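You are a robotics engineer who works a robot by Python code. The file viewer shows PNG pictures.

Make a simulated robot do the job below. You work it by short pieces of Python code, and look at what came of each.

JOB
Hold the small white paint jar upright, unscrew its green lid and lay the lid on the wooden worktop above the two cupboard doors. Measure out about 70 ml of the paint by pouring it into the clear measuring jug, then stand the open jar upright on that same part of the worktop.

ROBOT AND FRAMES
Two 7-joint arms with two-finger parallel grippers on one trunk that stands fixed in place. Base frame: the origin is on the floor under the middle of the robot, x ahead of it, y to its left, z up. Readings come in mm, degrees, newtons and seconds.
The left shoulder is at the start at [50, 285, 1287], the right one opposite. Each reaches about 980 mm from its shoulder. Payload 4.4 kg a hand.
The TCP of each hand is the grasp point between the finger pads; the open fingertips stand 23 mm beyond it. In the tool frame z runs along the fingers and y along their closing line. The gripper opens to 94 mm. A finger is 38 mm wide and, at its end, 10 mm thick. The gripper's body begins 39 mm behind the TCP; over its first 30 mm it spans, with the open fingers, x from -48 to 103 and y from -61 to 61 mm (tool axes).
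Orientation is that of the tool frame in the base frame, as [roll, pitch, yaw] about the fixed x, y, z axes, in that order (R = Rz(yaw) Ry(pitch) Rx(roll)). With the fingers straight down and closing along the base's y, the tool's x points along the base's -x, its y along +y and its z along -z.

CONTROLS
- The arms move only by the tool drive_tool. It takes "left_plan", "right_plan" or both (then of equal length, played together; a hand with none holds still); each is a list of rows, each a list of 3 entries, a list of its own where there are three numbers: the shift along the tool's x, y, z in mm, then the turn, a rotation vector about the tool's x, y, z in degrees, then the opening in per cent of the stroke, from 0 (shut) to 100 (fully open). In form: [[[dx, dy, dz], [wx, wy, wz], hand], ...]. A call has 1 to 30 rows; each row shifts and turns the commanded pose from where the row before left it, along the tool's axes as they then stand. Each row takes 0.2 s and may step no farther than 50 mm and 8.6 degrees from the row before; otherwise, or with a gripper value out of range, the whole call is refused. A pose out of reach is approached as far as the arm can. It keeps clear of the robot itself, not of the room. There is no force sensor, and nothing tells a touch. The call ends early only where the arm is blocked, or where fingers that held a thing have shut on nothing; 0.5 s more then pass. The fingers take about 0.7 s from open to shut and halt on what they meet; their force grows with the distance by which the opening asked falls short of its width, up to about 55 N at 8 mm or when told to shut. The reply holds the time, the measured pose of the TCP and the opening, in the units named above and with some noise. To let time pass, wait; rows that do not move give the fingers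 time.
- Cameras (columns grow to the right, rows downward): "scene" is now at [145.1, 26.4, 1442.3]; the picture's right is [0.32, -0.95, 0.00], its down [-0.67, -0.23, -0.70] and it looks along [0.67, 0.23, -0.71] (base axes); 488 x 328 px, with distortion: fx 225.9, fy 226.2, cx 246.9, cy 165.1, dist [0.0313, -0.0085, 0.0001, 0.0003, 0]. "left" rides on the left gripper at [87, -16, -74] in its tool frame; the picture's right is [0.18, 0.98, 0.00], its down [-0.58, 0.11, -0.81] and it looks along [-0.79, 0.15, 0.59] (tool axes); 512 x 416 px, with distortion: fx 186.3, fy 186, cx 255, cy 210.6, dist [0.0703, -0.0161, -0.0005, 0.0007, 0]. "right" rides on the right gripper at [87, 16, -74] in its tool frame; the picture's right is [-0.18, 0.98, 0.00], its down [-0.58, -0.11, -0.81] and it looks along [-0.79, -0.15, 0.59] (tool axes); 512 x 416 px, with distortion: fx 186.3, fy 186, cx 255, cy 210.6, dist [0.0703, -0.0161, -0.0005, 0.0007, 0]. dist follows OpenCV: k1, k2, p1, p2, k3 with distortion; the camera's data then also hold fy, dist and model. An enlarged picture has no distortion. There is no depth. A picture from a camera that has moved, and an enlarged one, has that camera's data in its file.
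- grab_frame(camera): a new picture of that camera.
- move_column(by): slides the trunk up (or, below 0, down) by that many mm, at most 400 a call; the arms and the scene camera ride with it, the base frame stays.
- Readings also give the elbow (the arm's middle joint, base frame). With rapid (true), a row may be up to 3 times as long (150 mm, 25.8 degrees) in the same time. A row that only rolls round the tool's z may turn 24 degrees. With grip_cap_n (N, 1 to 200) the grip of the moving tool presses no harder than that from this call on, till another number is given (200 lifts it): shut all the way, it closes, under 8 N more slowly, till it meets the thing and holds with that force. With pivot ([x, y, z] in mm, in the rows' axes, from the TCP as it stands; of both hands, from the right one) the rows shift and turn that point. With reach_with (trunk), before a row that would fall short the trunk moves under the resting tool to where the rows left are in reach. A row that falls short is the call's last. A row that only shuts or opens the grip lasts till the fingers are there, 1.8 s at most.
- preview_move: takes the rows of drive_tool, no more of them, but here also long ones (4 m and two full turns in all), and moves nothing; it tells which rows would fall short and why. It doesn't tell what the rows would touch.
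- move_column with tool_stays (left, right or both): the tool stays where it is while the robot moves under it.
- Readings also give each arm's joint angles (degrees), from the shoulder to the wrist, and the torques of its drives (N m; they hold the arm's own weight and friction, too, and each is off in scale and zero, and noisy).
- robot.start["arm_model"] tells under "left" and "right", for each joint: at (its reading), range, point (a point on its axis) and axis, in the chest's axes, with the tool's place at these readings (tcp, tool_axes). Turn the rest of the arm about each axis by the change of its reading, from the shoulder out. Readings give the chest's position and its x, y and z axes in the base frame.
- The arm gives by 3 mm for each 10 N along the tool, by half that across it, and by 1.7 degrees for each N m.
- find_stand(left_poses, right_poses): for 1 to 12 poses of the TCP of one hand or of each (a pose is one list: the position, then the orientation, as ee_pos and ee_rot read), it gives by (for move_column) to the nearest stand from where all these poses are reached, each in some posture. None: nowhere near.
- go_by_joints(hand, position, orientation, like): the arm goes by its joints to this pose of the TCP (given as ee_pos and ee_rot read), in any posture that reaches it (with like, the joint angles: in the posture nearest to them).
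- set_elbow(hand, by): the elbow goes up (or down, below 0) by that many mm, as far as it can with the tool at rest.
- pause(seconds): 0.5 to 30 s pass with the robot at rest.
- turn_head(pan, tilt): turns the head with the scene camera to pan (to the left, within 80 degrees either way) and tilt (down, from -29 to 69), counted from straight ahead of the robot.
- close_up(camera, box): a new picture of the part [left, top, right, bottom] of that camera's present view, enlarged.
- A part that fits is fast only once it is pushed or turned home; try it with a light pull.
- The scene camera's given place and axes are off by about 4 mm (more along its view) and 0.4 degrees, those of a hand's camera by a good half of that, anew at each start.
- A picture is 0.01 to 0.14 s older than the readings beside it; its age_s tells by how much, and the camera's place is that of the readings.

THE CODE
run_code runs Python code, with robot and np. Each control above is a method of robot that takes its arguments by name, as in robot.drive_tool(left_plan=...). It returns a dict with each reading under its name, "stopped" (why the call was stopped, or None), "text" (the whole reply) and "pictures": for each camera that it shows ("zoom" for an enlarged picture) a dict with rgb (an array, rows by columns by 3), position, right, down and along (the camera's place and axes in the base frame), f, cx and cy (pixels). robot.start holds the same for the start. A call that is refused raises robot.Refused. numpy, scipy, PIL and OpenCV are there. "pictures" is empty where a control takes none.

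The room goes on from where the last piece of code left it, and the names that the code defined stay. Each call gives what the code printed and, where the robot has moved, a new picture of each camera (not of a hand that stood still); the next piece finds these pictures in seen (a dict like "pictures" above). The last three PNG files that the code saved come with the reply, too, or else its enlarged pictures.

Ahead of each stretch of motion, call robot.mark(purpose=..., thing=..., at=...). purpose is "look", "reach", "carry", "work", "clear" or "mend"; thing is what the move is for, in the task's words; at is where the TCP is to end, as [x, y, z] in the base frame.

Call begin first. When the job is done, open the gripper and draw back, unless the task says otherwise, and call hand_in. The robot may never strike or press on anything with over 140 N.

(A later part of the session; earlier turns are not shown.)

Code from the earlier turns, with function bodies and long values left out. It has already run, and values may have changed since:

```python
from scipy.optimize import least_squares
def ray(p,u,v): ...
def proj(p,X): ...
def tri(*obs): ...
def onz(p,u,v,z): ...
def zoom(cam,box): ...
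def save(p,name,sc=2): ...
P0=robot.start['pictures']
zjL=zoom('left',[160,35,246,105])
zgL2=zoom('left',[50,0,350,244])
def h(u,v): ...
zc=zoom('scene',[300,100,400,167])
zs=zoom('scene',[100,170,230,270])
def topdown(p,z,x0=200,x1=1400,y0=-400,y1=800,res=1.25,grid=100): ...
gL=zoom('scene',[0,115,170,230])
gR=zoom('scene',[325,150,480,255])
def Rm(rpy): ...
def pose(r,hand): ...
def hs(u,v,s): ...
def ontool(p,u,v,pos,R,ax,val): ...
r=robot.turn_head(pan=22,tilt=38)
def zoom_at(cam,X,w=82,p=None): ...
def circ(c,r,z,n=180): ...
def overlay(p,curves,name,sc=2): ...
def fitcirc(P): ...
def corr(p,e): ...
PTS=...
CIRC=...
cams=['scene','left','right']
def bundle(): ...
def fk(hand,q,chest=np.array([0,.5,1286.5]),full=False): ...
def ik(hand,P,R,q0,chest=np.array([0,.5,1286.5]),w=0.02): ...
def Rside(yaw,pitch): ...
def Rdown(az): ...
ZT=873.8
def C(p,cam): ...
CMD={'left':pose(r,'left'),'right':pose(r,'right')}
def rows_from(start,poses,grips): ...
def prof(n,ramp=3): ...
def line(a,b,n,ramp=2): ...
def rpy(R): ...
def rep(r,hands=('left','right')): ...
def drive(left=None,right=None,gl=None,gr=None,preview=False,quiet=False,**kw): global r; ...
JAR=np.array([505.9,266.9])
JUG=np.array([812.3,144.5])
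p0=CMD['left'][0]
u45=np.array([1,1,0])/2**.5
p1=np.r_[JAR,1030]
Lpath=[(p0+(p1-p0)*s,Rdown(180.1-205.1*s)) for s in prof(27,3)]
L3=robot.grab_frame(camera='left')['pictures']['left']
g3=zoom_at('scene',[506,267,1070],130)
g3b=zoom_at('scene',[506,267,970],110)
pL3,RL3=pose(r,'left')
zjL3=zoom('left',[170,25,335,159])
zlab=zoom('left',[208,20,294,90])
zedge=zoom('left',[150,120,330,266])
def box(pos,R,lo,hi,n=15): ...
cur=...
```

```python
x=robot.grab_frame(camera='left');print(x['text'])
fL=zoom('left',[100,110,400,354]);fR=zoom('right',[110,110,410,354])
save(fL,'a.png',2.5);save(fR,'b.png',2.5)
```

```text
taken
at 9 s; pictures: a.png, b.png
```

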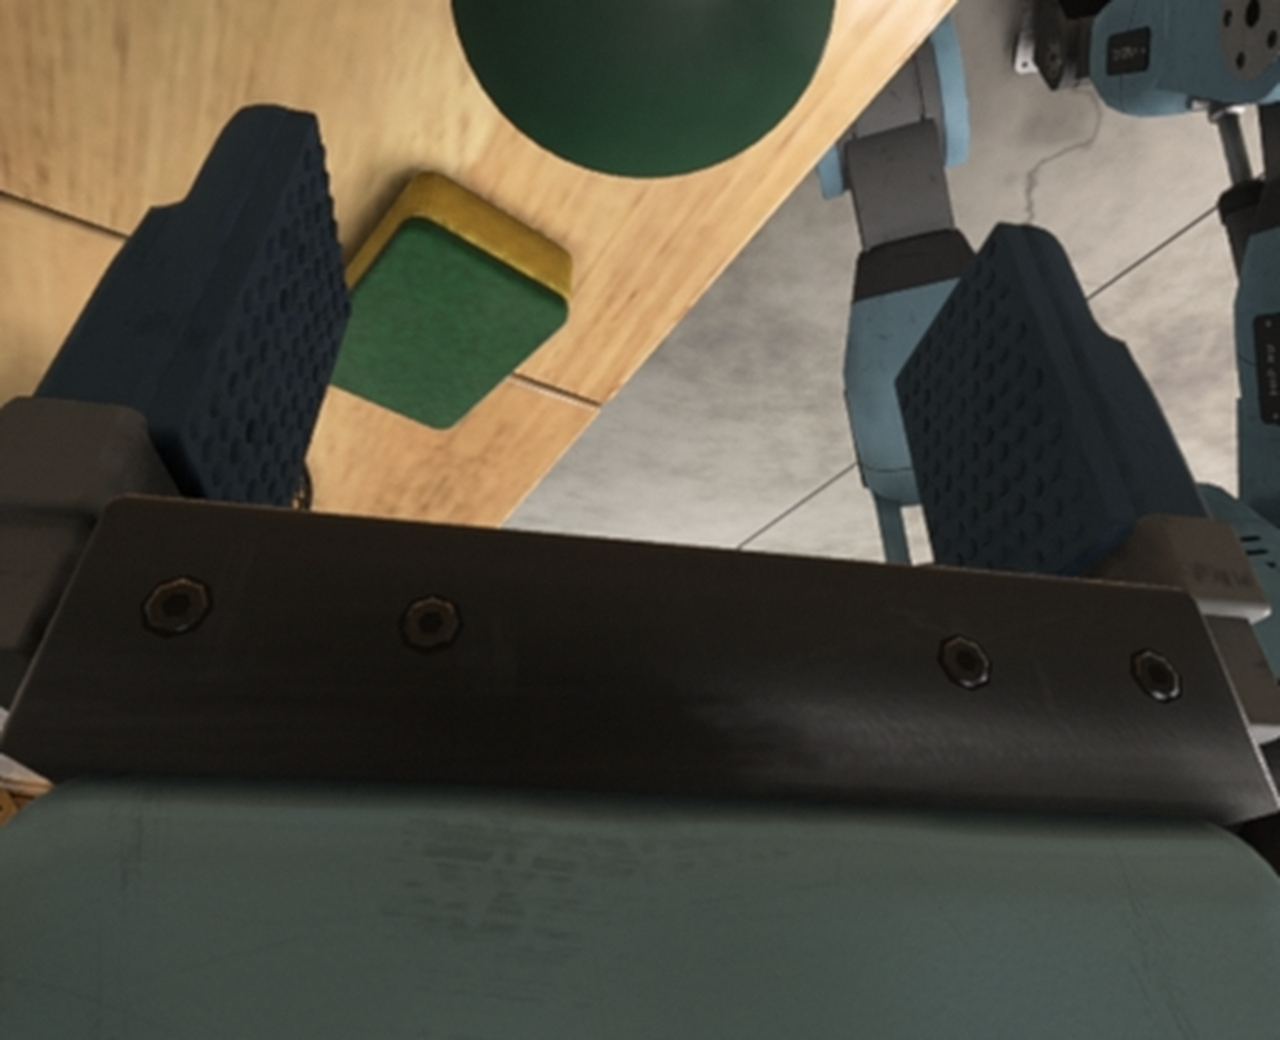

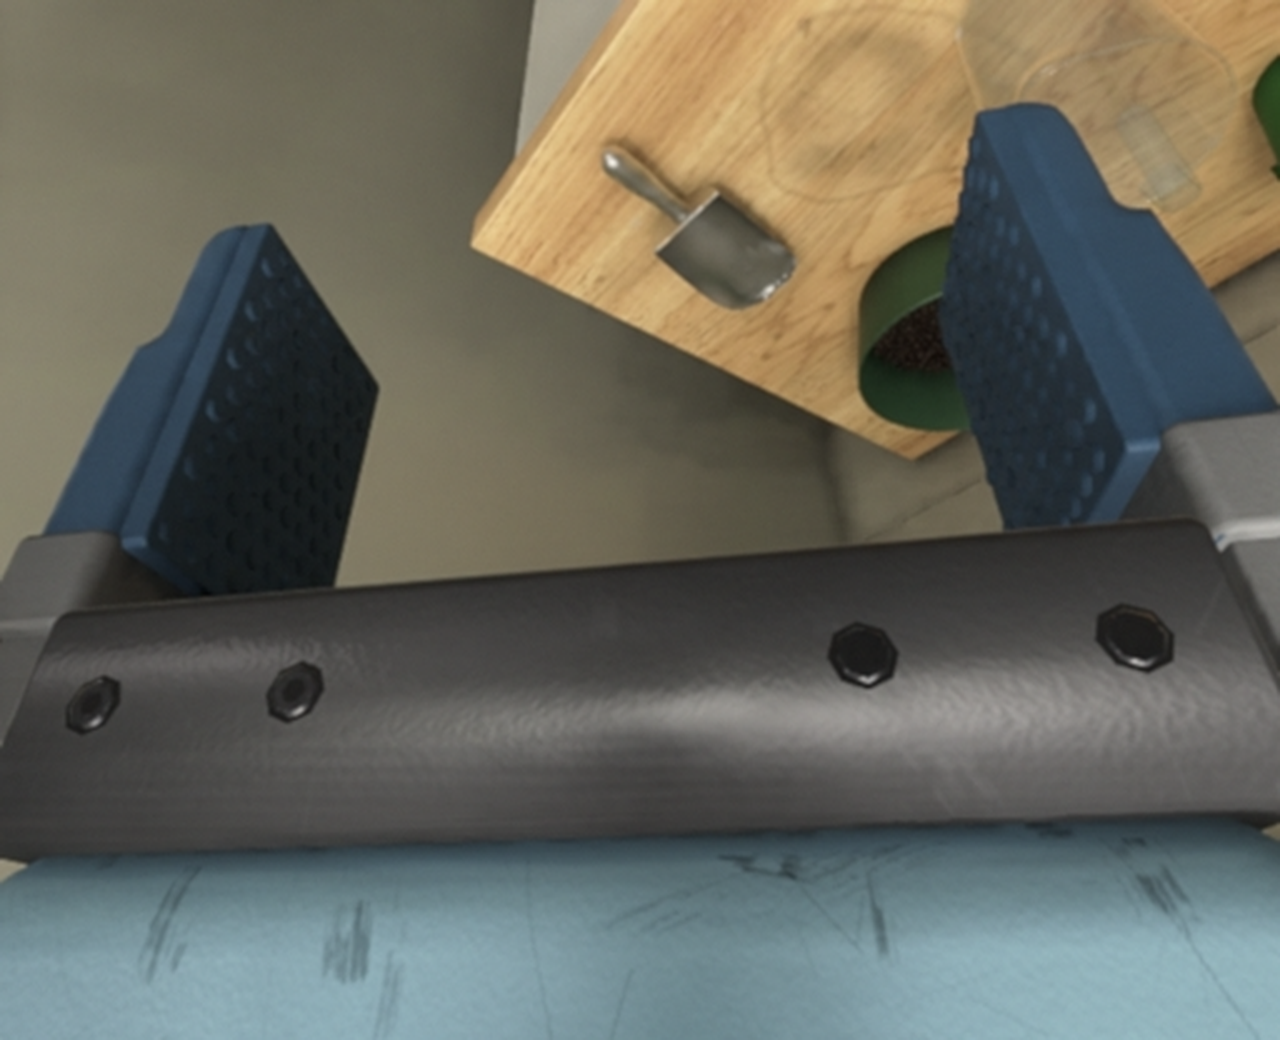

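```python
print(x.keys(), x['pictures']['left']['position'], fL['position'])
print('fk',fk('left',r['left_joint angles'])[0], pL3)
def toolcam(p,ref,hand):
    # same intrinsics, nominal extrinsics in tool frame (from the start)
    pos,R=pose(robot.start,hand);q=dict(p)
    q['position']=R.T@(ref['position']-pos)
    for k in('right','down','along'): q[k]=R.T@ref[k]
    return q
tL=toolcam(fL,P0['left'],'left');tR=toolcam(fR,P0['right'],'right')
print(tL['position'],tR['position'])
FC=np.array([[19,-47,23],[-19,-47,23],[19,47,23],[-19,47,23]])
print((proj(tL,FC)+.5)*2.5-.5,'\nobs (316,113) (351,302) (997,223) (894,382)')
print((proj(tR,FC)+.5)*2.5-.5,'\nobs (270,223) (380,388) (976,113) (940,312)')
for t,uvs in ((tL,[(177,605),(430,623),(965,661),(1156,675)]),(tR,[(93,704),(295,691),(863,654),(1134,637)])):
    print([ontool(t,*hs(*uv,2.5),np.zeros(3),np.eye(3),0,26) for uv in uvs])
topL3=[(222,480),(240,375),(300,275),(400,212),(500,198),(600,215),(700,290),(760,390),(781,500),(750,635),(650,733),(510,768),(370,730),(260,620)]
lidbL3=[(312,240),(385,183),(460,158),(540,158),(640,195),(705,262)]
botL3=[(350,140),(410,88),(500,66),(590,82),(660,140)]
for nm,p,pts,zz in [('top',zjL3,topL3,[939,942,945]),('lb',zjL3,lidbL3,[924,930]),('bot',zjL3,botL3,[874,880])]:
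    for z in zz: print(nm,z,fitcirc([onz(p,*h(*q),z) for q in pts]))
```

```text
dict_keys(['stopped', 'text', 'taken', 'pictures']) [ 593.4  243.8 1102.9] [ 593.4  243.8 1102.9]
fk [ 505.97  267.22 1031.36] [ 506.   265.3 1031.9]
[ 86.53 -16.35 -73.5 ] [ 87.53  15.25 -73.5 ]
[[ 335.46  110.27]
 [ 366.2   313.53]
 [1001.02  216.22]
 [ 895.14  379.47]] 
obs (316,113) (351,302) (997,223) (894,382)
[[292.18 221.91]
 [395.24 383.66]
 [954.77 118.03]
 [922.45 318.9 ]] 
obs (270,223) (380,388) (976,113) (940,312)
[array([ 26.  , -40.85, -48.71]), array([ 26.  , -22.95, -48.71]), array([ 26.  ,  20.71, -48.68]), array([ 26.  ,  38.57, -48.71])]
[array([ 26.  , -42.84, -50.6 ]), array([ 26.  , -23.84, -50.62]), array([ 26.  ,  22.36, -50.63]), array([ 26.  ,  41.29, -50.68])]
top 939 (array([513.86, 268.16]), np.float64(38.406785872973565), np.float64(0.4299953262514115))
top 942 (array([515.32, 267.72]), np.float64(37.70379406322177), np.float64(0.4221247589618362))
top 945 (array([516.77, 267.27]), np.float64(37.00080225346744), np.float64(0.4142541916722684))
lb 924 (array([515.37, 267.86]), np.float64(37.01369173916074), np.float64(0.12099567212678457))
lb 930 (array([517.98, 267.05]), np.float64(35.77231582839991), np.float64(0.11693768424099975))
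bot 874 (array([514.01, 268.36]), np.float64(36.48274227971221), np.float64(0.15444205092055363))
bot 880 (array([516.09, 267.72]), np.float64(35.52644497224266), np.float64(0.15039376649278385))
at 9 s; pictures: none, as the robot has not moved
```

```python
topS3=[(365,415),(385,362),(435,324),(490,312),(608,400),(590,452),(540,492),(470,505),(410,492),(375,458)]
lidbS3=[(385,500),(425,525),(480,534),(540,522),(585,488)]
botS3=[(405,583),(440,612),(490,622),(550,610),(595,572)]
CIRC+= [('left',zjL3,[h(*q) for q in topL3],'top'),('left',zjL3,[h(*q) for q in lidbL3],'lb'),('left',zjL3,[h(*q) for q in botL3],'bot'),
('scene',g3b,[h(*q) for q in topS3],'top'),('scene',g3b,[h(*q) for q in lidbS3],'lb'),('scene',g3b,[h(*q) for q in botS3],'bot')]
PTS['seam']=[('scene',zs,h(380,549),1.5),('left',zedge,h(517,480),1.5)]
# tool-fixed points: (cam, pic, uv, pose id, tool point, sigma)
POSES={'L0':pose(robot.start,'left'),'R0':pose(robot.start,'right'),'L3':(pL3,RL3)}
TK=[('scene',gL,hs(282,718,2.5),'L0',[19,47.5,23],2),('scene',gL,hs(463,665,2.5),'L0',[-19,47.5,23],2),
('scene',gR,hs(858,768,2.5),'R0',[19,-47.5,23],2),('scene',gR,hs(781,683,2.5),'R0',[-19,-47.5,23],2),('scene',gR,hs(325,698,2.5),'R0',[19,47.5,23],2),
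('scene',g3,hs(627,565,2.5),'L3',[-25.5,47,-39],2),('scene',g3,hs(780,408,2.5),'L3',[25.5,47,-58],2),('scene',g3,hs(466,529,2.5),'L3',[-19,-47.5,23],2),
('scene',gL,hs(533,468,2.5),'L0',[25.5,-47,-39],2),('scene',gL,hs(763,335,2.5),'L0',[-25.5,-47,-58],2)]
fL0=dict(fL);fL0.update({k:P0['left'][k] for k in('position','right','down','along')})
for uv,X in zip([(316,113),(351,302),(997,223),(894,382)],FC*[1,47.7/47,1]):
    TK.append(('left',fL,hs(*uv,2.5),'L3',X,2.5));TK.append(('left',fL0,hs(*uv,2.5),'L0',X,2.5))
for uv,X in zip([(270,223),(380,388),(976,113),(940,312)],FC*[1,47.7/47,1]): TK.append(('right',fR,hs(*uv,2.5),'R0',X,2))
def key(p): return tuple(np.round(p['position'],1))
def bundle2():
    names=list(PTS);pn=list(POSES)
    keys=sorted({key(o[1]) for v in PTS.values() for o in v}|{key(o[1]) for o in TK}|{key(o[1]) for o in CIRC})
    x0=np.r_[np.zeros(18),872,508,268,66,50,38.5,36.5]
    for n in names: x0=np.r_[x0,onz(PTS[n][0][1],*PTS[n][0][2],875)[:2]]
    i1=len(x0);i2=i1+3*len(pn);x0=np.r_[x0,np.zeros(3*len(pn)+6*len(keys))]
    def res(x):
        E={c:x[6*i:6*i+6] for i,c in enumerate(cams)};zt,jx,jy,H,hb,rl,rb=x[18:25]
        dP=dict(zip(pn,x[i1:i2].reshape(-1,3)));dK=dict(zip(keys,x[i2:].reshape(-1,6)))
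        cc=lambda c,p:corr(p,E[c]+dK[key(p)])
        out=[E['scene']/[3,3,6,.35,.35,.35],E['left']/[2,2,4,.22,.22,.22],E['right']/[2,2,4,.22,.22,.22],x[i1:i2]/1.2,(x[i2:].reshape(-1,6)/[.6,.6,.6,.05,.05,.05]).ravel()]
        for i,n in enumerate(names):
            X=np.r_[x[25+2*i:27+2*i],zt]
            for c,p,uv,s in PTS[n]: out.append((proj(cc(c,p),X)[0]-uv)/s)
        for c,p,uv,pid,X,s in TK: out.append((proj(cc(c,p),POSES[pid][0]+dP[pid]+POSES[pid][1]@np.array(X))[0]-uv)/s)
        for c,p,pts,k in CIRC:
            z,rr={'top':(zt+H,rl),'lb':(zt+hb,rl),'bot':(zt,rb)}[k];q=cc(c,p)
            out.append(np.array([np.linalg.norm(onz(q,*uv,z)[:2]-[jx,jy])-rr for uv in pts])/.6)
        return np.concatenate(out)
    s=least_squares(res,x0);sd=np.sqrt(np.diag(np.linalg.inv(s.jac.T@s.jac)))
    print('cost',2*s.cost,len(s.fun)-len(x0));print(s.x[:18].reshape(3,6));print(s.x[18:25],sd[18:25]);print(dict(zip(pn,s.x[i1:i2].reshape(-1,3))))
    return {c:s.x[6*i:6*i+6] for i,c in enumerate(cams)},s.x[18:25]
E,J=bundle2()
```

```text
cost 81.66858101245387 143
[[ 1.22 -2.11  1.34  0.09  0.31  0.29]
 [ 1.35  1.31  0.11  0.03  0.04 -0.05]
 [ 0.3  -0.67  5.22 -0.13 -0.17 -0.06]]
[870.48 510.65 267.63  65.81  51.13  39.15  37.14] [1.44 0.57 0.54 0.7  0.73 0.13 0.28]
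{'L0': array([ 0.78, -0.07,  0.81]), 'R0': array([ 0.29, -0.35,  0.53]), 'L3': array([ 1.38,  0.31, -0.39])}
at 9 s; pictures: none, as the robot has not moved
```

```python
ZT=870.5;JAR=np.array([510.6,267.6])
def handpts(pos,R,gap=94,hand='right',n=8):
    s=1 if hand=='right' else -1;g=gap/2
    B=[([-19,g,-27],[19,g+10,23]),([-19,-g-10,-27],[19,-g,23]),([-20,g,-50],[20,g+15,3]),([-20,-g-15,-50],[20,-g,3]),([-25.5,-47,-58],[25.5,47,-39]),([-27,-48,-88],[27,48,-58]),([-48,-16,-81],[-25,16,-43]),([-36,-36,-103],[36,36,-91]),([75,s*17-16,-102],[110,s*17+16,-62]),([-40,-40,-205],[40,40,-120])]
    return np.concatenate([box(pos,R,a,b,n) for a,b in B])
from scipy.spatial import cKDTree
T=cKDTree(handpts(pL3,RL3,94,'left'))
qa=np.array(r['right_joint angles'])
for back,side in ((150,30),(170,20),(190,0),(190,30)):
    tgt=np.r_[JAR,938]-u45*back+np.array([1,-1,0])/2**.5*side
    q,e=ik('right',tgt,Rside(45,0),np.array([42,10,-94,103,135,50,88.]));print(back,side,tgt,q.round(),round(e,2),fk('right',q,full=True)[2][3].round())
    ds=[];lo=[]
    for s in np.linspace(0,1,21):
        P=handpts(*fk('right',qa+(q-qa)*s));ds.append(T.query(P)[0].min())
        m=P[:,0]+P[:,1]>630;lo.append(P[m,2].min() if m.any() else 9999)
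    print('  min dist to left hand',round(min(ds)),'lowest over worktop',round(min(lo)))
for p,u,v in [(zc,898,488),(zs,385,547),(zs,975,297),(zs,280,27)]: 
    a=onz(C(p,'scene'),*h(u,v),ZT);print(a,a[0]+a[1])
for u,v in [(517,480),(935,3),(390,632)]:
    a=onz(C(zedge,'left'),*h(u,v),ZT);print(a,a[0]+a[1])
```

```text
150 30 [425.75 140.32 938.  ] [ 41.  15. -94. 104. 127.  48.  94.] 0.0 [ 317. -373.  974.]
  min dist to left hand 27 lowest over worktop 944
170 20 [404.53 133.25 938.  ] [ 40.  16. -95. 107. 126.  50.  93.] 0.0 [ 309. -380.  969.]
  min dist to left hand 21 lowest over worktop 967
190 0 [376.25 133.25 938.  ] [ 38.  16. -97. 109. 125.  52.  91.] 0.0 [ 300. -379.  962.]
  min dist to left hand 17 lowest over worktop 987
190 30 [397.46 112.04 938.  ] [ 39.  19. -96. 110. 125.  50.  93.] 0.0 [ 303. -401.  972.]
  min dist to left hand 35 lowest over worktop 989
[ 940.69 -291.85  870.5 ] 648.8374479658886
[307.88 341.57 870.5 ] 649.4476007801327
[486.97 160.73 870.5 ] 647.6932041374783
[526.48 559.56 870.5 ] 1086.0375048618996
[310.46 344.06 870.5 ] 654.5159077154062
[452.2  201.18 870.5 ] 653.3784729510148
[221.92 430.04 870.5 ] 651.9588426604909
at 9 s; pictures: none, as the robot has not moved
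```

```python
v45=np.array([1,-1,0])/2**.5
tgt=np.r_[JAR,938]-u45*185+v45*55
q,e=ik('right',tgt,Rside(45,0),np.array([42,15,-96,107,128,52,92.]));print(q.round(),e)
print(min(T.query(handpts(*fk('right',qa+(q-qa)*s)))[0].min() for s in np.linspace(0,1,31)))
robot.mark(purpose='reach',thing='white paint jar',at=list(map(float,tgt)))
r=robot.go_by_joints(hand='right',position=list(map(float,tgt)),orientation=rpy(Rside(45,1)),like=list(map(float,q)))
CMD['right']=(tgt,Rside(45,1));rep(r);print(r['right_ee_rot'])
R4=robot.grab_frame(camera='right')['pictures']['right']
zjR4=zoom_at('right',np.r_[JAR,905],110,R4)
cur=[circ(JAR,39.15,ZT+65.8),circ(JAR,39.15,ZT+51.1),circ(JAR,37.1,ZT)]
overlay(C(zjR4,'right'),cur,'a.png')
POSES['R4']=pose(r,'right')
```

```text
[ 42.  21. -96. 109. 125.  49.  97.] 0.0018410323124316123
48.057736983523746
t 12.6 stopped None chest [0.0, 0.5, 1288.4]
left [ 505.8  265.4 1031.9] gap 93.9 err [-0.1 -1.5  1.9] [ 0.09 -0.04  0.1 ] 
  q [-63.8, 137.6, 42.5, 116.6, 95.9, -56.2, -140.5] tq [20.01, 3.45, 8.46, -3.07, 0.17, 0.07, -0.05] elbow [342.1, 557.8, 1411.6]
right [418.9  97.5 936.8] gap 93.7 err [ 0.22 -0.39 -1.2 ] [-0.05 -0.22  0.1 ] 
  q [38.8, 20.8, -92.7, 109.4, 126.6, 46.0, 92.6] tq [19.85, -2.01, 4.38, 10.95, -0.74, -0.08, -0.27] elbow [302.3, -416.7, 975.8]
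[168.1, -89.1, 57.0]
at 13 s; pictures: scene, right, a.png
```

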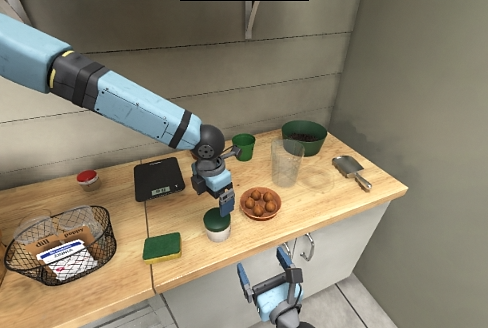

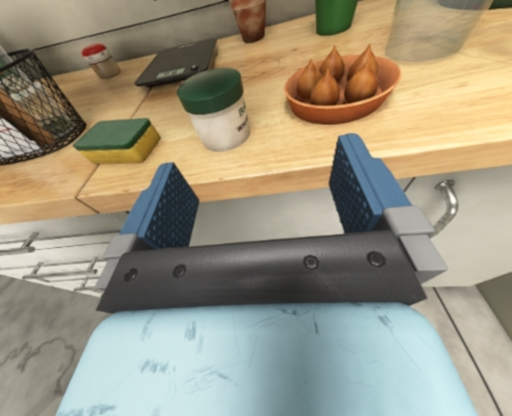

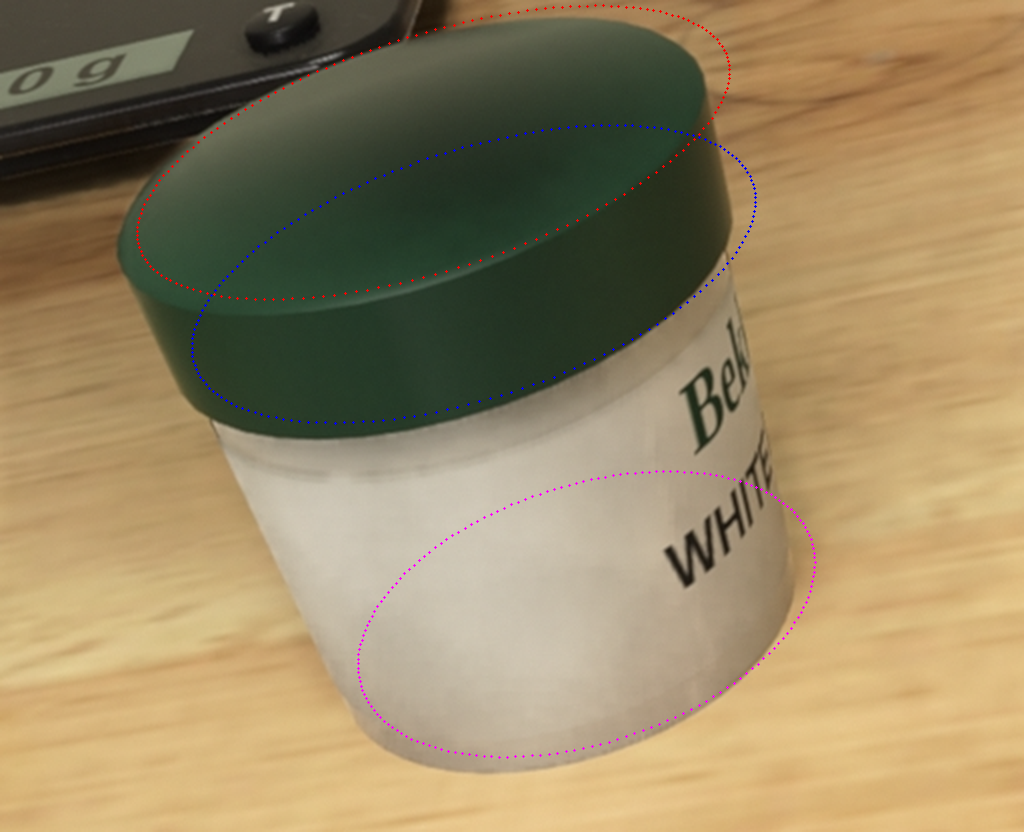

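```python
g4=zoom_at('scene',POSES['R4'][0]+[-10,-10,10],100)
zgR4=zoom('right',[375,0,500,100])
pR4,RR4=POSES['R4'];print(RR4.T@(R4['position']-pR4))
overlay(C(g4,'scene'),[box(pR4,RR4,[-19,47,-27],[19,57,23]),box(pR4,RR4,[-19,-57,-27],[19,-47,23]),box(pR4,RR4,[-25.5,-47,-58],[25.5,47,-39])],'a.png',2.5)
overlay(C(zgR4,'right'),[circ(JUG,49.8,ZT)],'b.png')
zeR4=zoom('right',[30,110,210,256]);save(zeR4,'c.png')
```

```text
[ 87.04  14.09 -73.  ]
at 13 s; pictures: a.png, b.png, c.png
```

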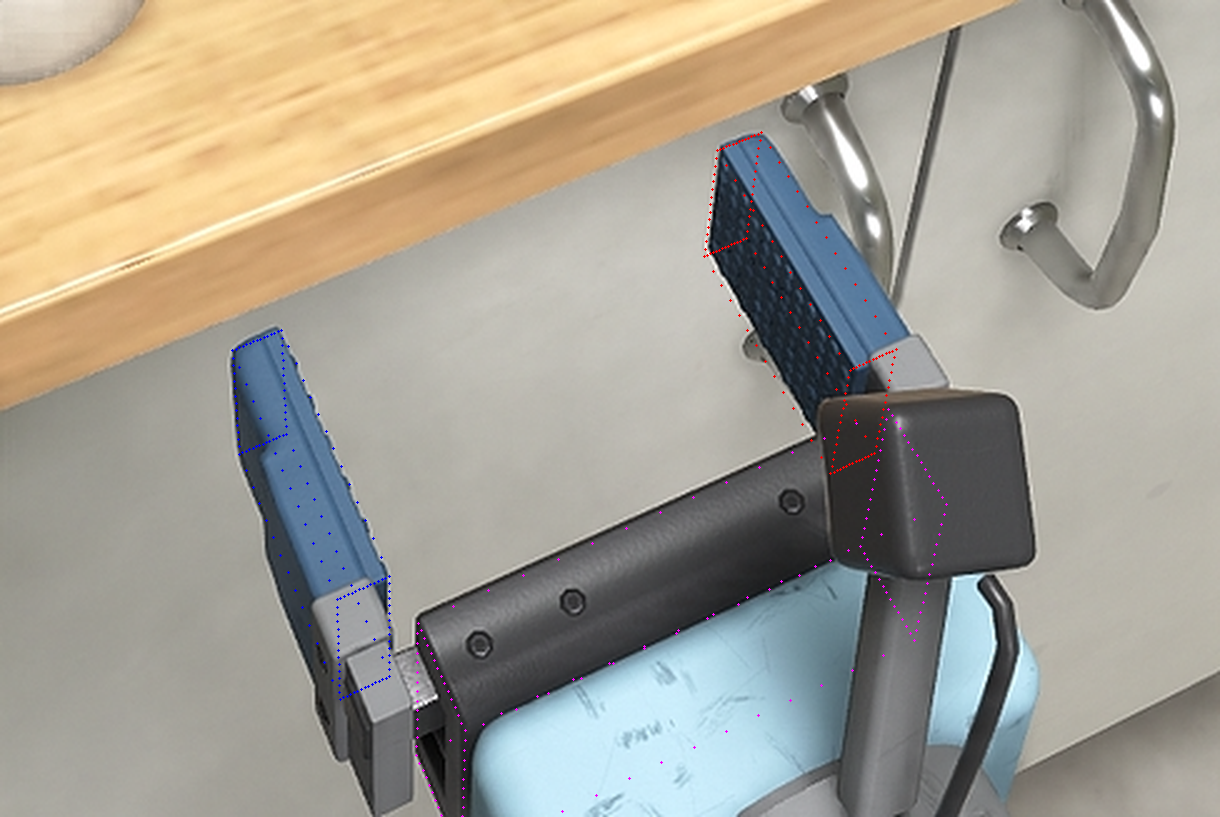

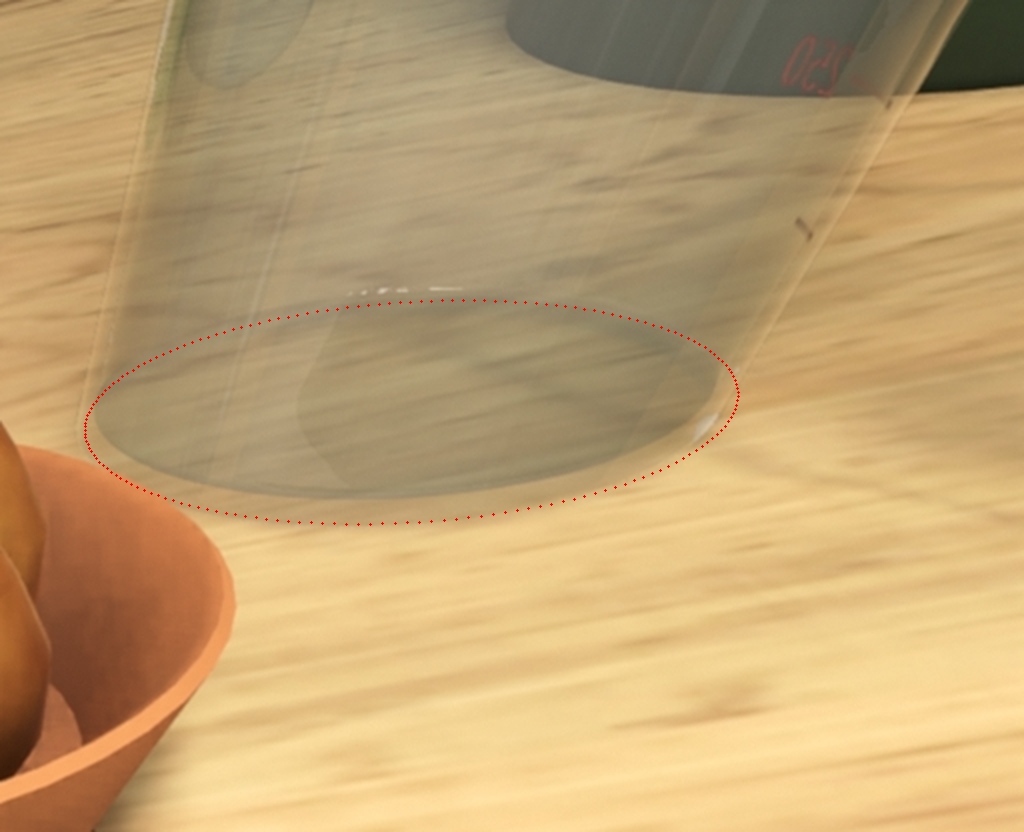

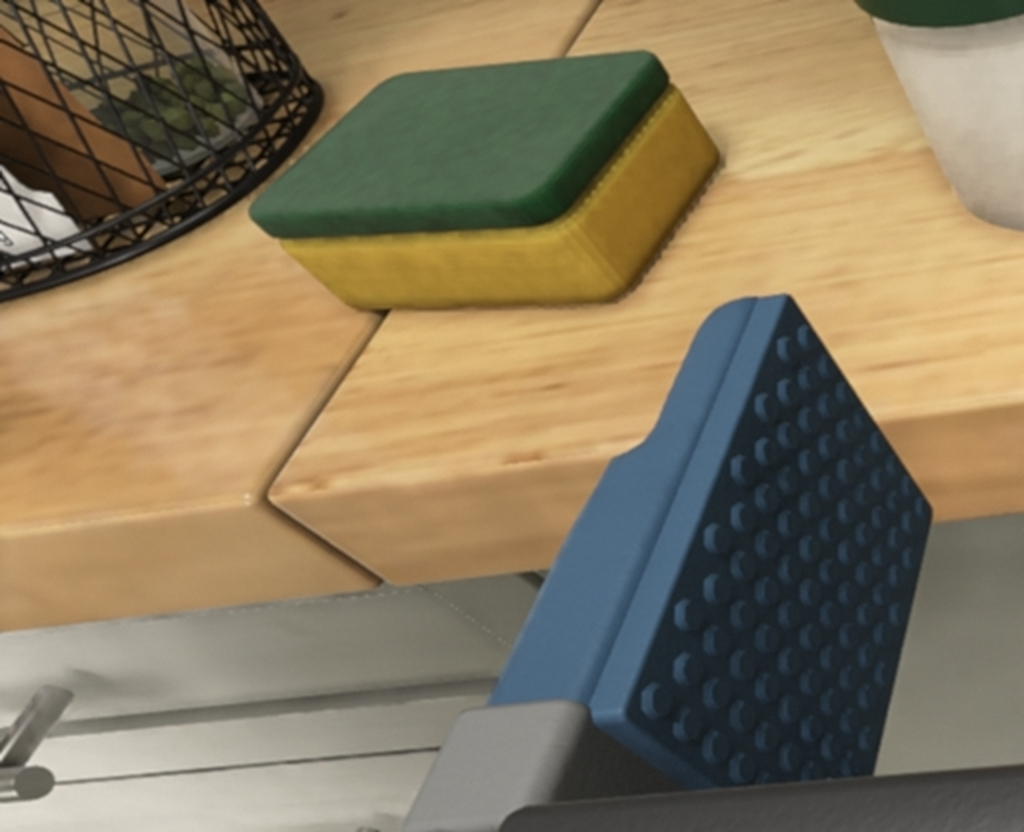

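```python
topR4=[(118,245),(160,172),(250,105),(400,43),(580,17),(670,35),(703,80),(650,172),(520,255),(380,303),(260,314),(160,296)]
lidbR4=[(200,412),(260,434),(340,438),(460,418),(600,360),(700,288)]
botR4=[(385,745),(440,768),(510,771),(620,748),(720,697),(778,635)]
CIRC+=[('right',zjR4,[h(*q) for q in topR4],'top'),('right',zjR4,[h(*q) for q in lidbR4],'lb'),('right',zjR4,[h(*q) for q in botR4],'bot')]
PTS['seam'].append(('right',zeR4,h(264,492),2.5))
fR4=dict(fR);fR4.update({k:R4[k] for k in('position','right','down','along')})
for uv,X in zip([(270,223),(380,388),(976,113),(940,312)],FC*[1,47.7/47,1]): TK.append(('right',fR4,hs(*uv,2.5),'R4',X,2))
for uv,X in [((279,328),[19,-47.7,23]),((720,147),[19,47.7,23]),((708,250),[-19,47.7,23]),((418,617),[25.5,-47,-39])]: TK.append(('scene',g4,hs(*uv,2.5),'R4',X,1.5))
E,J=bundle2()
```

```text
cost 109.43881165286957 185
[[ 1.06 -1.94  1.55  0.07  0.28  0.29]
 [ 1.18  1.3   0.6   0.08  0.08 -0.04]
 [ 1.35 -2.54  5.02 -0.31 -0.13 -0.03]]
[869.45 510.16 268.02  66.5   51.66  39.14  36.97] [0.86 0.46 0.47 0.39 0.38 0.11 0.23]
{'L0': array([0.64, 0.05, 0.54]), 'R0': array([-0.33,  0.49,  0.03]), 'L3': array([ 0.97,  0.62, -0.62]), 'R4': array([0.7 , 0.53, 0.25])}
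at 13 s; pictures: none, as the robot has not moved
```

```python
ZT=869.5;JAR=np.array([510.2,268.0]);HJ,HB,RL_,RB=66.5,51.7,39.14,37.0
tg=(np.r_[JAR+[-0.3,0.6],946.5],Rdown(-47))
robot.mark(purpose='reach',thing='green lid',at=list(map(float,tg[0])))
drive(left=line(CMD['left'],tg,7,3))
def handcur(hand,gap=None):
    p,R=pose(r,hand);g=(r[hand+'_finger_gap'] if gap is None else gap)/2
    return [np.r_[box(p,R,[-19,g,-27],[19,g+10,23]),box(p,R,[-19,-g-10,-27],[19,-g,23]),box(p,R,[-25.5,-47,-58],[25.5,47,-39])]]
cur=[circ(JAR,RL_,ZT+HJ),circ(JAR,RL_,ZT+HB),circ(JAR,RB,ZT)]+handcur('left')
a=zoom_at('scene',np.r_[JAR,925],82);b=zoom_at('right',np.r_[JAR,925],130);c=zoom('left',[100,80,400,324])
overlay(C(a,'scene'),cur,'a.png');overlay(C(b,'right'),cur,'b.png');overlay(C(c,'left'),cur,'c.png')
p,R=pose(r,'left');print(R.T@(c['position']-p))
```

```text
t 14.3 stopped None chest [-1.2, -0.1, 1286.9]
left [508.7 269.3 954.6] gap 93.9 err [-1.2  0.7  8.1] [0.07 0.07 1.7 ] 
  q [-66.6, 146.8, 31.4, 112.3, 94.6, -41.8, -158.9] tq [21.12, 1.58, 6.97, -3.15, 0.18, -0.11, -0.1] elbow [383.2, 507.5, 1411.6]
[ 87.4  -16.65 -74.15]
at 14 s; pictures: scene, right, left, a.png, b.png, c.png
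```

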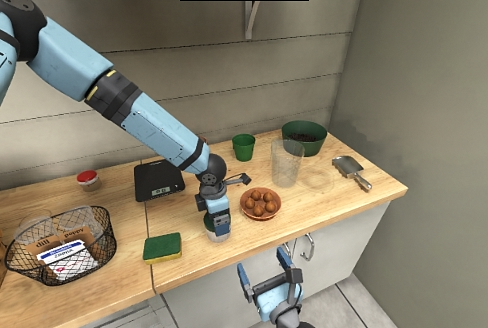

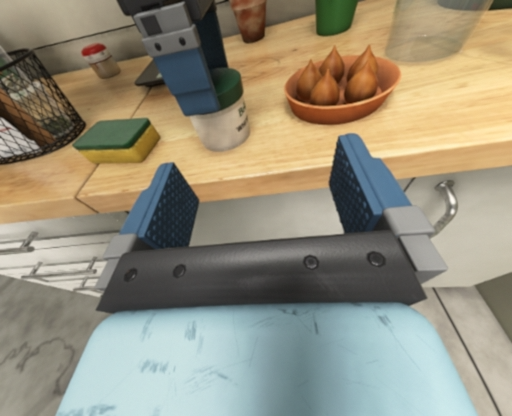

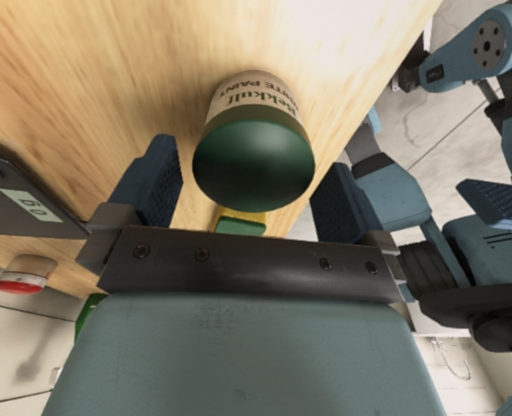

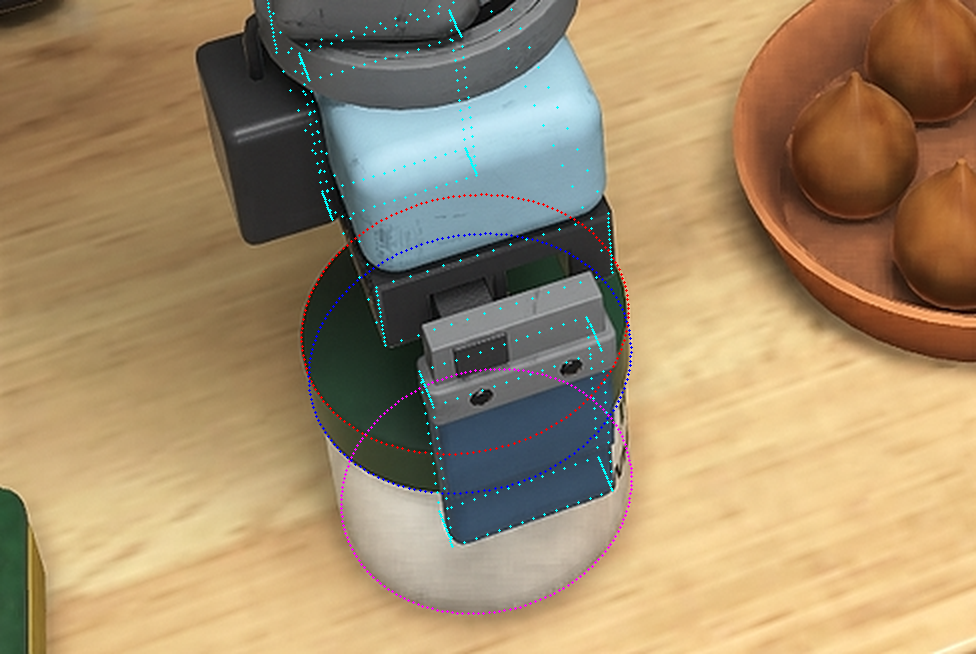

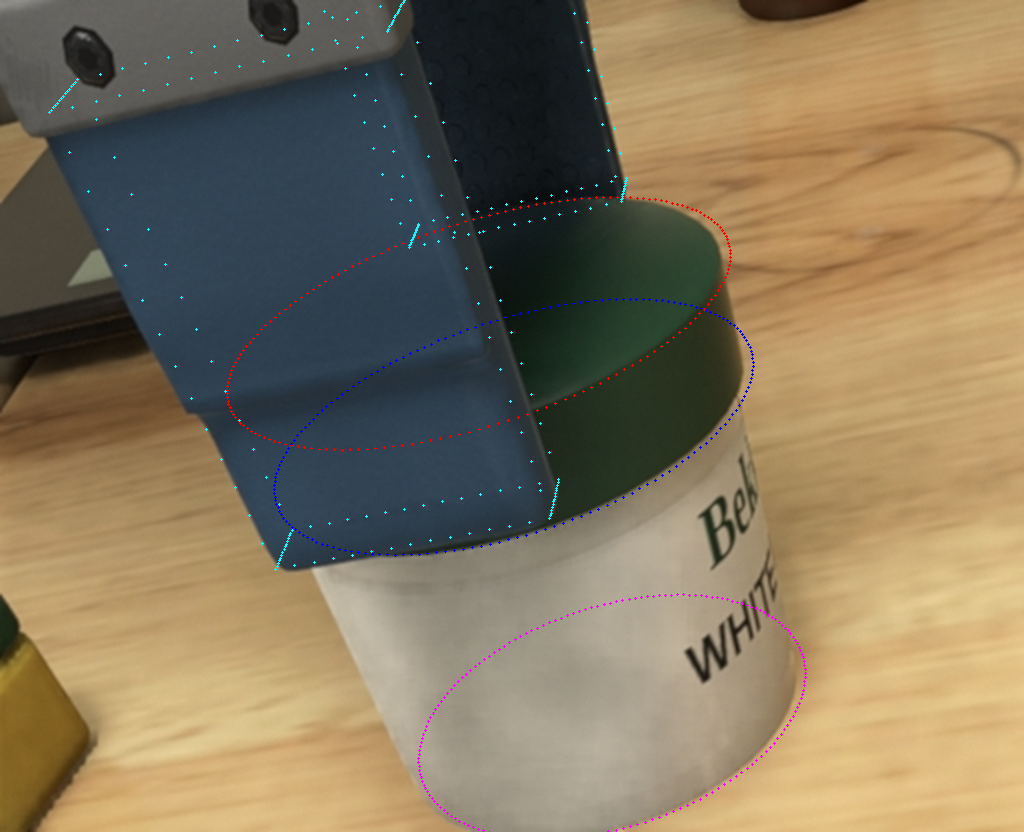

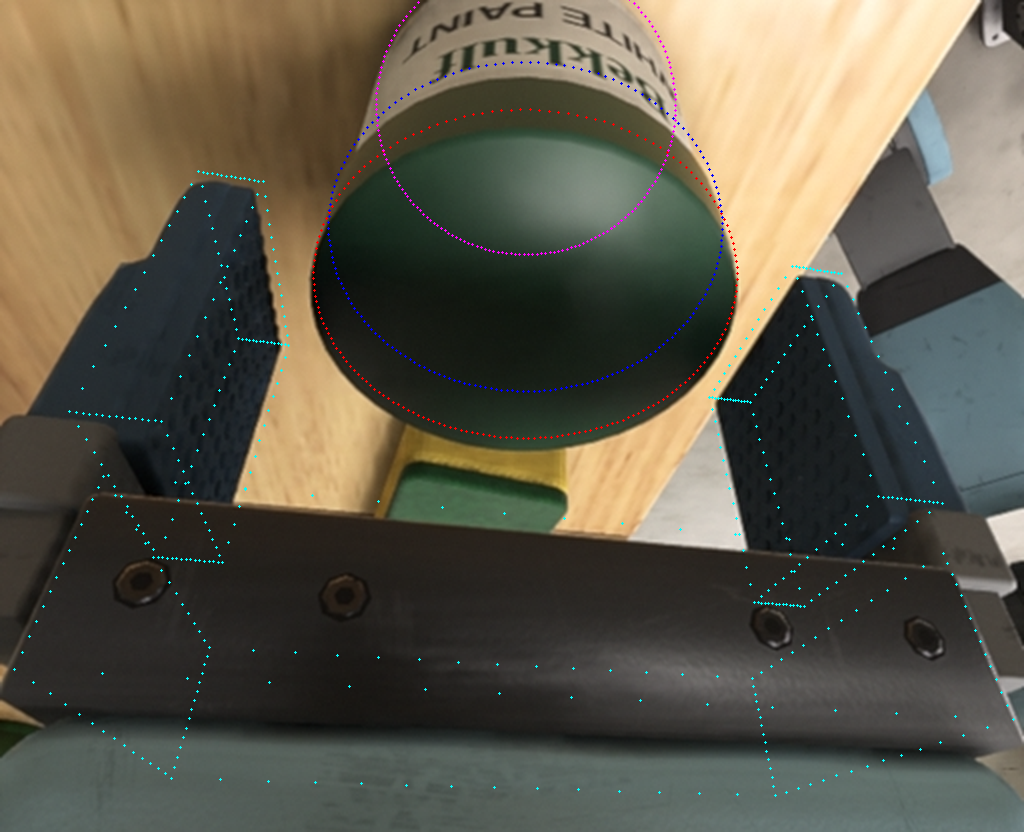

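```python
print(r['text'])
for uv in [(895,155),(830,175),(810,175)]:
    o,d=ray(L3,*h(*uv))
    for y in (-80,-140,-200): print(uv,(o+d*(y-o[1])/d[1]).round())
qL=np.array(r['left_joint angles']);qR=np.array(r['right_joint angles'])
for dz in (-60,-90,-120):
    ch=np.array([0,.5,1286.5+dz]);print(dz)
    for P in ([510,268,946],[510,268,985],[600,370,896],[540,390,896]):
        q,e=ik('left',np.array(P,float),Rdown(-47),qL,ch);print('  ',P,q.round(),round(e,1),fk('left',q,ch,True)[2][3].round())
    q,e=ik('right',np.r_[JAR,932]-15*u45,Rside(45,0),qR,ch);print('   R',q.round(),round(e,1),fk('right',q,ch,True)[2][3].round())
```

```text
t: 14.3
left_ee_pos: [508.7, 269.3, 954.6]
left_ee_rot: [-180.0, 0.1, -45.3]
left_finger_gap: 93.9
left_joint angles: [-66.6, 146.8, 31.4, 112.3, 94.6, -41.8, -158.9]
left_joint torques: [21.12, 1.58, 6.97, -3.15, 0.18, -0.11, -0.1]
left_elbow: [383.2, 507.5, 1411.6]
left hand out of reach, approached as far as the arm can: row 7 (row 7: joint 1, 2 at its end (1 is at the shoulder); short by 6.0 mm and 1.0 degrees)
right_ee_pos: [419.1, 97.5, 937.0]
right_ee_rot: [164.4, -89.0, 60.5]
right_finger_gap: 93.7
right_joint angles: [38.8, 20.8, -92.7, 109.3, 126.5, 45.9, 92.7]
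right_joint torques: [19.85, -2.23, 4.74, 11.51, -0.67, 0.05, -0.37]
right_elbow: [302.3, -416.7, 975.8]
left joints allow a turn about the tool's z of: [10.0, -330.0]
trunk travel left (down, up): [-366.0, 198.0]
chest position: [-1.2, -0.1, 1286.9]
chest axes: [[1.0, 0.0, 0.0001], [0.0, 1.0, 0.0], [-0.0001, 0.0, 1.0]]
head pan, tilt: [22.0, 38.0]
(895, 155) [345. -80. 660.]
(895, 155) [ 299. -140.  578.]
(895, 155) [ 253. -200.  496.]
(830, 175) [293. -80. 575.]
(830, 175) [ 238. -140.  477.]
(830, 175) [ 182. -200.  379.]
(810, 175) [278. -80. 534.]
(810, 175) [ 219. -140.  429.]
(810, 175) [ 161. -200.  324.]
-60
   [510, 268, 946] [ -61.  144.   33.  115.   99.  -46. -163.] 0.0 [ 362.  521. 1381.]
   [510, 268, 985] [ -57.  143.   35.  116.  103.  -50. -166.] 0.0 [ 344.  531. 1400.]
   [600, 370, 896] [ -66.  143.   28.  100.   98.  -41. -172.] 23.9 [ 368.  531. 1349.]
   [540, 390, 896] [ -66.  132.   31.  108.   91.  -47. -172.] 13.9 [ 322.  589. 1329.]
   R [ 47.  -1. -88.  88. 138.  43.  89.] 0.0 [ 358. -257.  942.]
-90
   [510, 268, 946] [ -58.  143.   34.  116.  102.  -49. -165.] 0.0 [ 348.  529. 1366.]
   [510, 268, 985] [ -54.  141.   36.  117.  105.  -53. -167.] 0.0 [ 330.  538. 1382.]
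   [600, 370, 896] [ -66.  138.   34.  101.   95.  -49. -172.] 24.6 [ 348.  559. 1311.]
   [540, 390, 896] [ -65.  129.   35.  109.   90.  -53. -172.] 16.1 [ 303.  606. 1297.]
   R [ 50.  -1. -88.  91. 142.  45.  86.] 0.0 [ 371. -257.  926.]
-120
   [510, 268, 946] [ -55.  142.   36.  117.  105.  -52. -167.] 0.0 [ 334.  536. 1348.]
   [510, 268, 985] [ -51.  140.   38.  117.  108.  -57. -169.] 0.0 [ 317.  545. 1362.]
   [600, 370, 896] [ -66.  134.   40.  102.   94.  -56. -172.] 26.0 [ 332.  578. 1275.]
   [540, 390, 896] [ -64.  126.   40.  111.   90.  -59. -172.] 18.5 [ 287.  619. 1265.]
   R [ 52.  -1. -87.  93. 147.  47.  84.] 0.0 [ 383. -257.  911.]
at 14 s; pictures: none, as the robot has not moved
```

```python
robot.mark(purpose='reach',thing='green lid',at=[510.,268.,946.5])
r=robot.move_column(by=-90,tool_stays='both');print(r['text'])
def camtcp(hand):
    p=robot.grab_frame(camera=hand)['pictures'][hand];P,R=pose(r,hand)
    return p['position']-R@np.array([87.3,-16.6 if hand=='left' else 15,-73.3])
def fkr(hand): return fk(hand,r[hand+'_joint angles'],np.array(r['chest position'])-[0,0,1.8])[0]
for hd in('left','right'): print(pose(r,hd)[0],camtcp(hd),fkr(hd))
```

```text
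t: 16.2
left_ee_pos: [508.7, 269.3, 955.0]
left_ee_rot: [-180.0, 0.1, -45.3]
left_finger_gap: 93.9
left_joint angles: [-56.4, 142.9, 33.9, 116.4, 103.0, -49.7, -164.1]
left_joint torques: [20.17, 4.36, 7.46, -4.43, 0.29, 0.11, -0.03]
left_elbow: [342.7, 528.8, 1371.6]
right_ee_pos: [418.6, 97.6, 939.9]
right_ee_rot: [164.3, -89.1, 60.9]
right_finger_gap: 93.7
right_joint angles: [45.7, 20.8, -90.7, 119.2, 141.1, 51.7, 82.1]
right_joint torques: [20.29, -2.13, 5.05, 10.01, -0.84, -0.26, -0.29]
right_elbow: [335.9, -414.5, 916.4]
trunk travel left (down, up): [-276.0, 288.0]
chest position: [0.2, -0.5, 1196.7]
chest axes: [[1.0, 0.0, 0.0001], [0.0, 1.0, 0.0], [-0.0001, 0.0, 1.0]]
head pan, tilt: [22.0, 38.0]
[508.7 269.3 955. ] [508.8  269.27 955.95] [509.01 269.35 952.07]
[418.6  97.6 939.9] [419.23  97.97 937.44] [419.79  97.38 936.91]
at 16 s; pictures: scene
```

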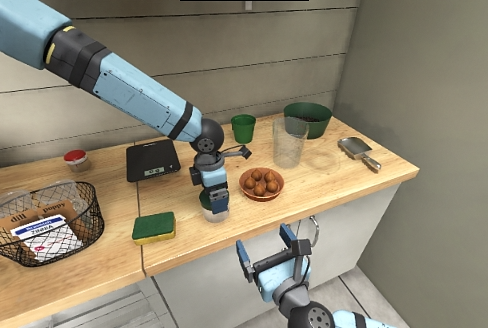

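```python
CMD['left']=(np.array([508.7,269.3,954.6]),Rdown(-45.3));CMD['right']=(np.array([418.9,97.7,938.5]),Rside(45,0.9))
tg=(np.array([509.5,268.5,947.]),Rdown(-45.3))
drive(left=line(CMD['left'],tg,2,0),gl=[96,92])
if abs(r['left_ee_pos'][2]-947)<2.5:
    drive(left=[tg],gl=0)
for hd in('left','right'): print(pose(r,hd)[0],camtcp(hd),fkr(hd))
cur=[circ(JAR,RL_,ZT+HJ),circ(JAR,RL_,ZT+HB),circ(JAR,RB,ZT)]+handcur('left')
b=zoom_at('right',np.r_[JAR,915],130);c=zoom('left',[100,80,400,324])
overlay(C(b,'right'),cur,'b.png');overlay(C(c,'left'),cur,'c.png')
```

```text
t 17.1 stopped None chest [0.2, -0.6, 1196.4]
left [509.3 269.  947.3] gap 86.3 err [-0.2  0.5  0.3] [0.14 0.14 0.1 ] 
  q [-59.4, 141.0, 37.0, 116.1, 100.2, -52.0, -162.9] tq [20.09, 2.79, 7.64, -3.67, 0.2, 0.03, -0.02] elbow [342.7, 541.8, 1353.3]
t 18.2 stopped None chest [0.3, -0.5, 1196.3]
left [509.3 269.  947.3] gap 76.3 err [-0.2  0.5  0.3] [0.07 0.07 0.1 ] 
  q [-59.4, 141.0, 37.0, 116.1, 100.2, -52.0, -162.9] tq [20.27, 3.47, 7.88, -3.74, 0.31, -0.01, -0.06] elbow [342.7, 541.8, 1353.3]
[509.3 269.  947.3] [509.82 267.24 947.25] [509.29 268.15 944.19]
[420.1  98.  938.7] [418.21  97.24 937.67] [419.44  97.38 935.87]
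at 18 s; pictures: scene, left, b.png, c.png
```

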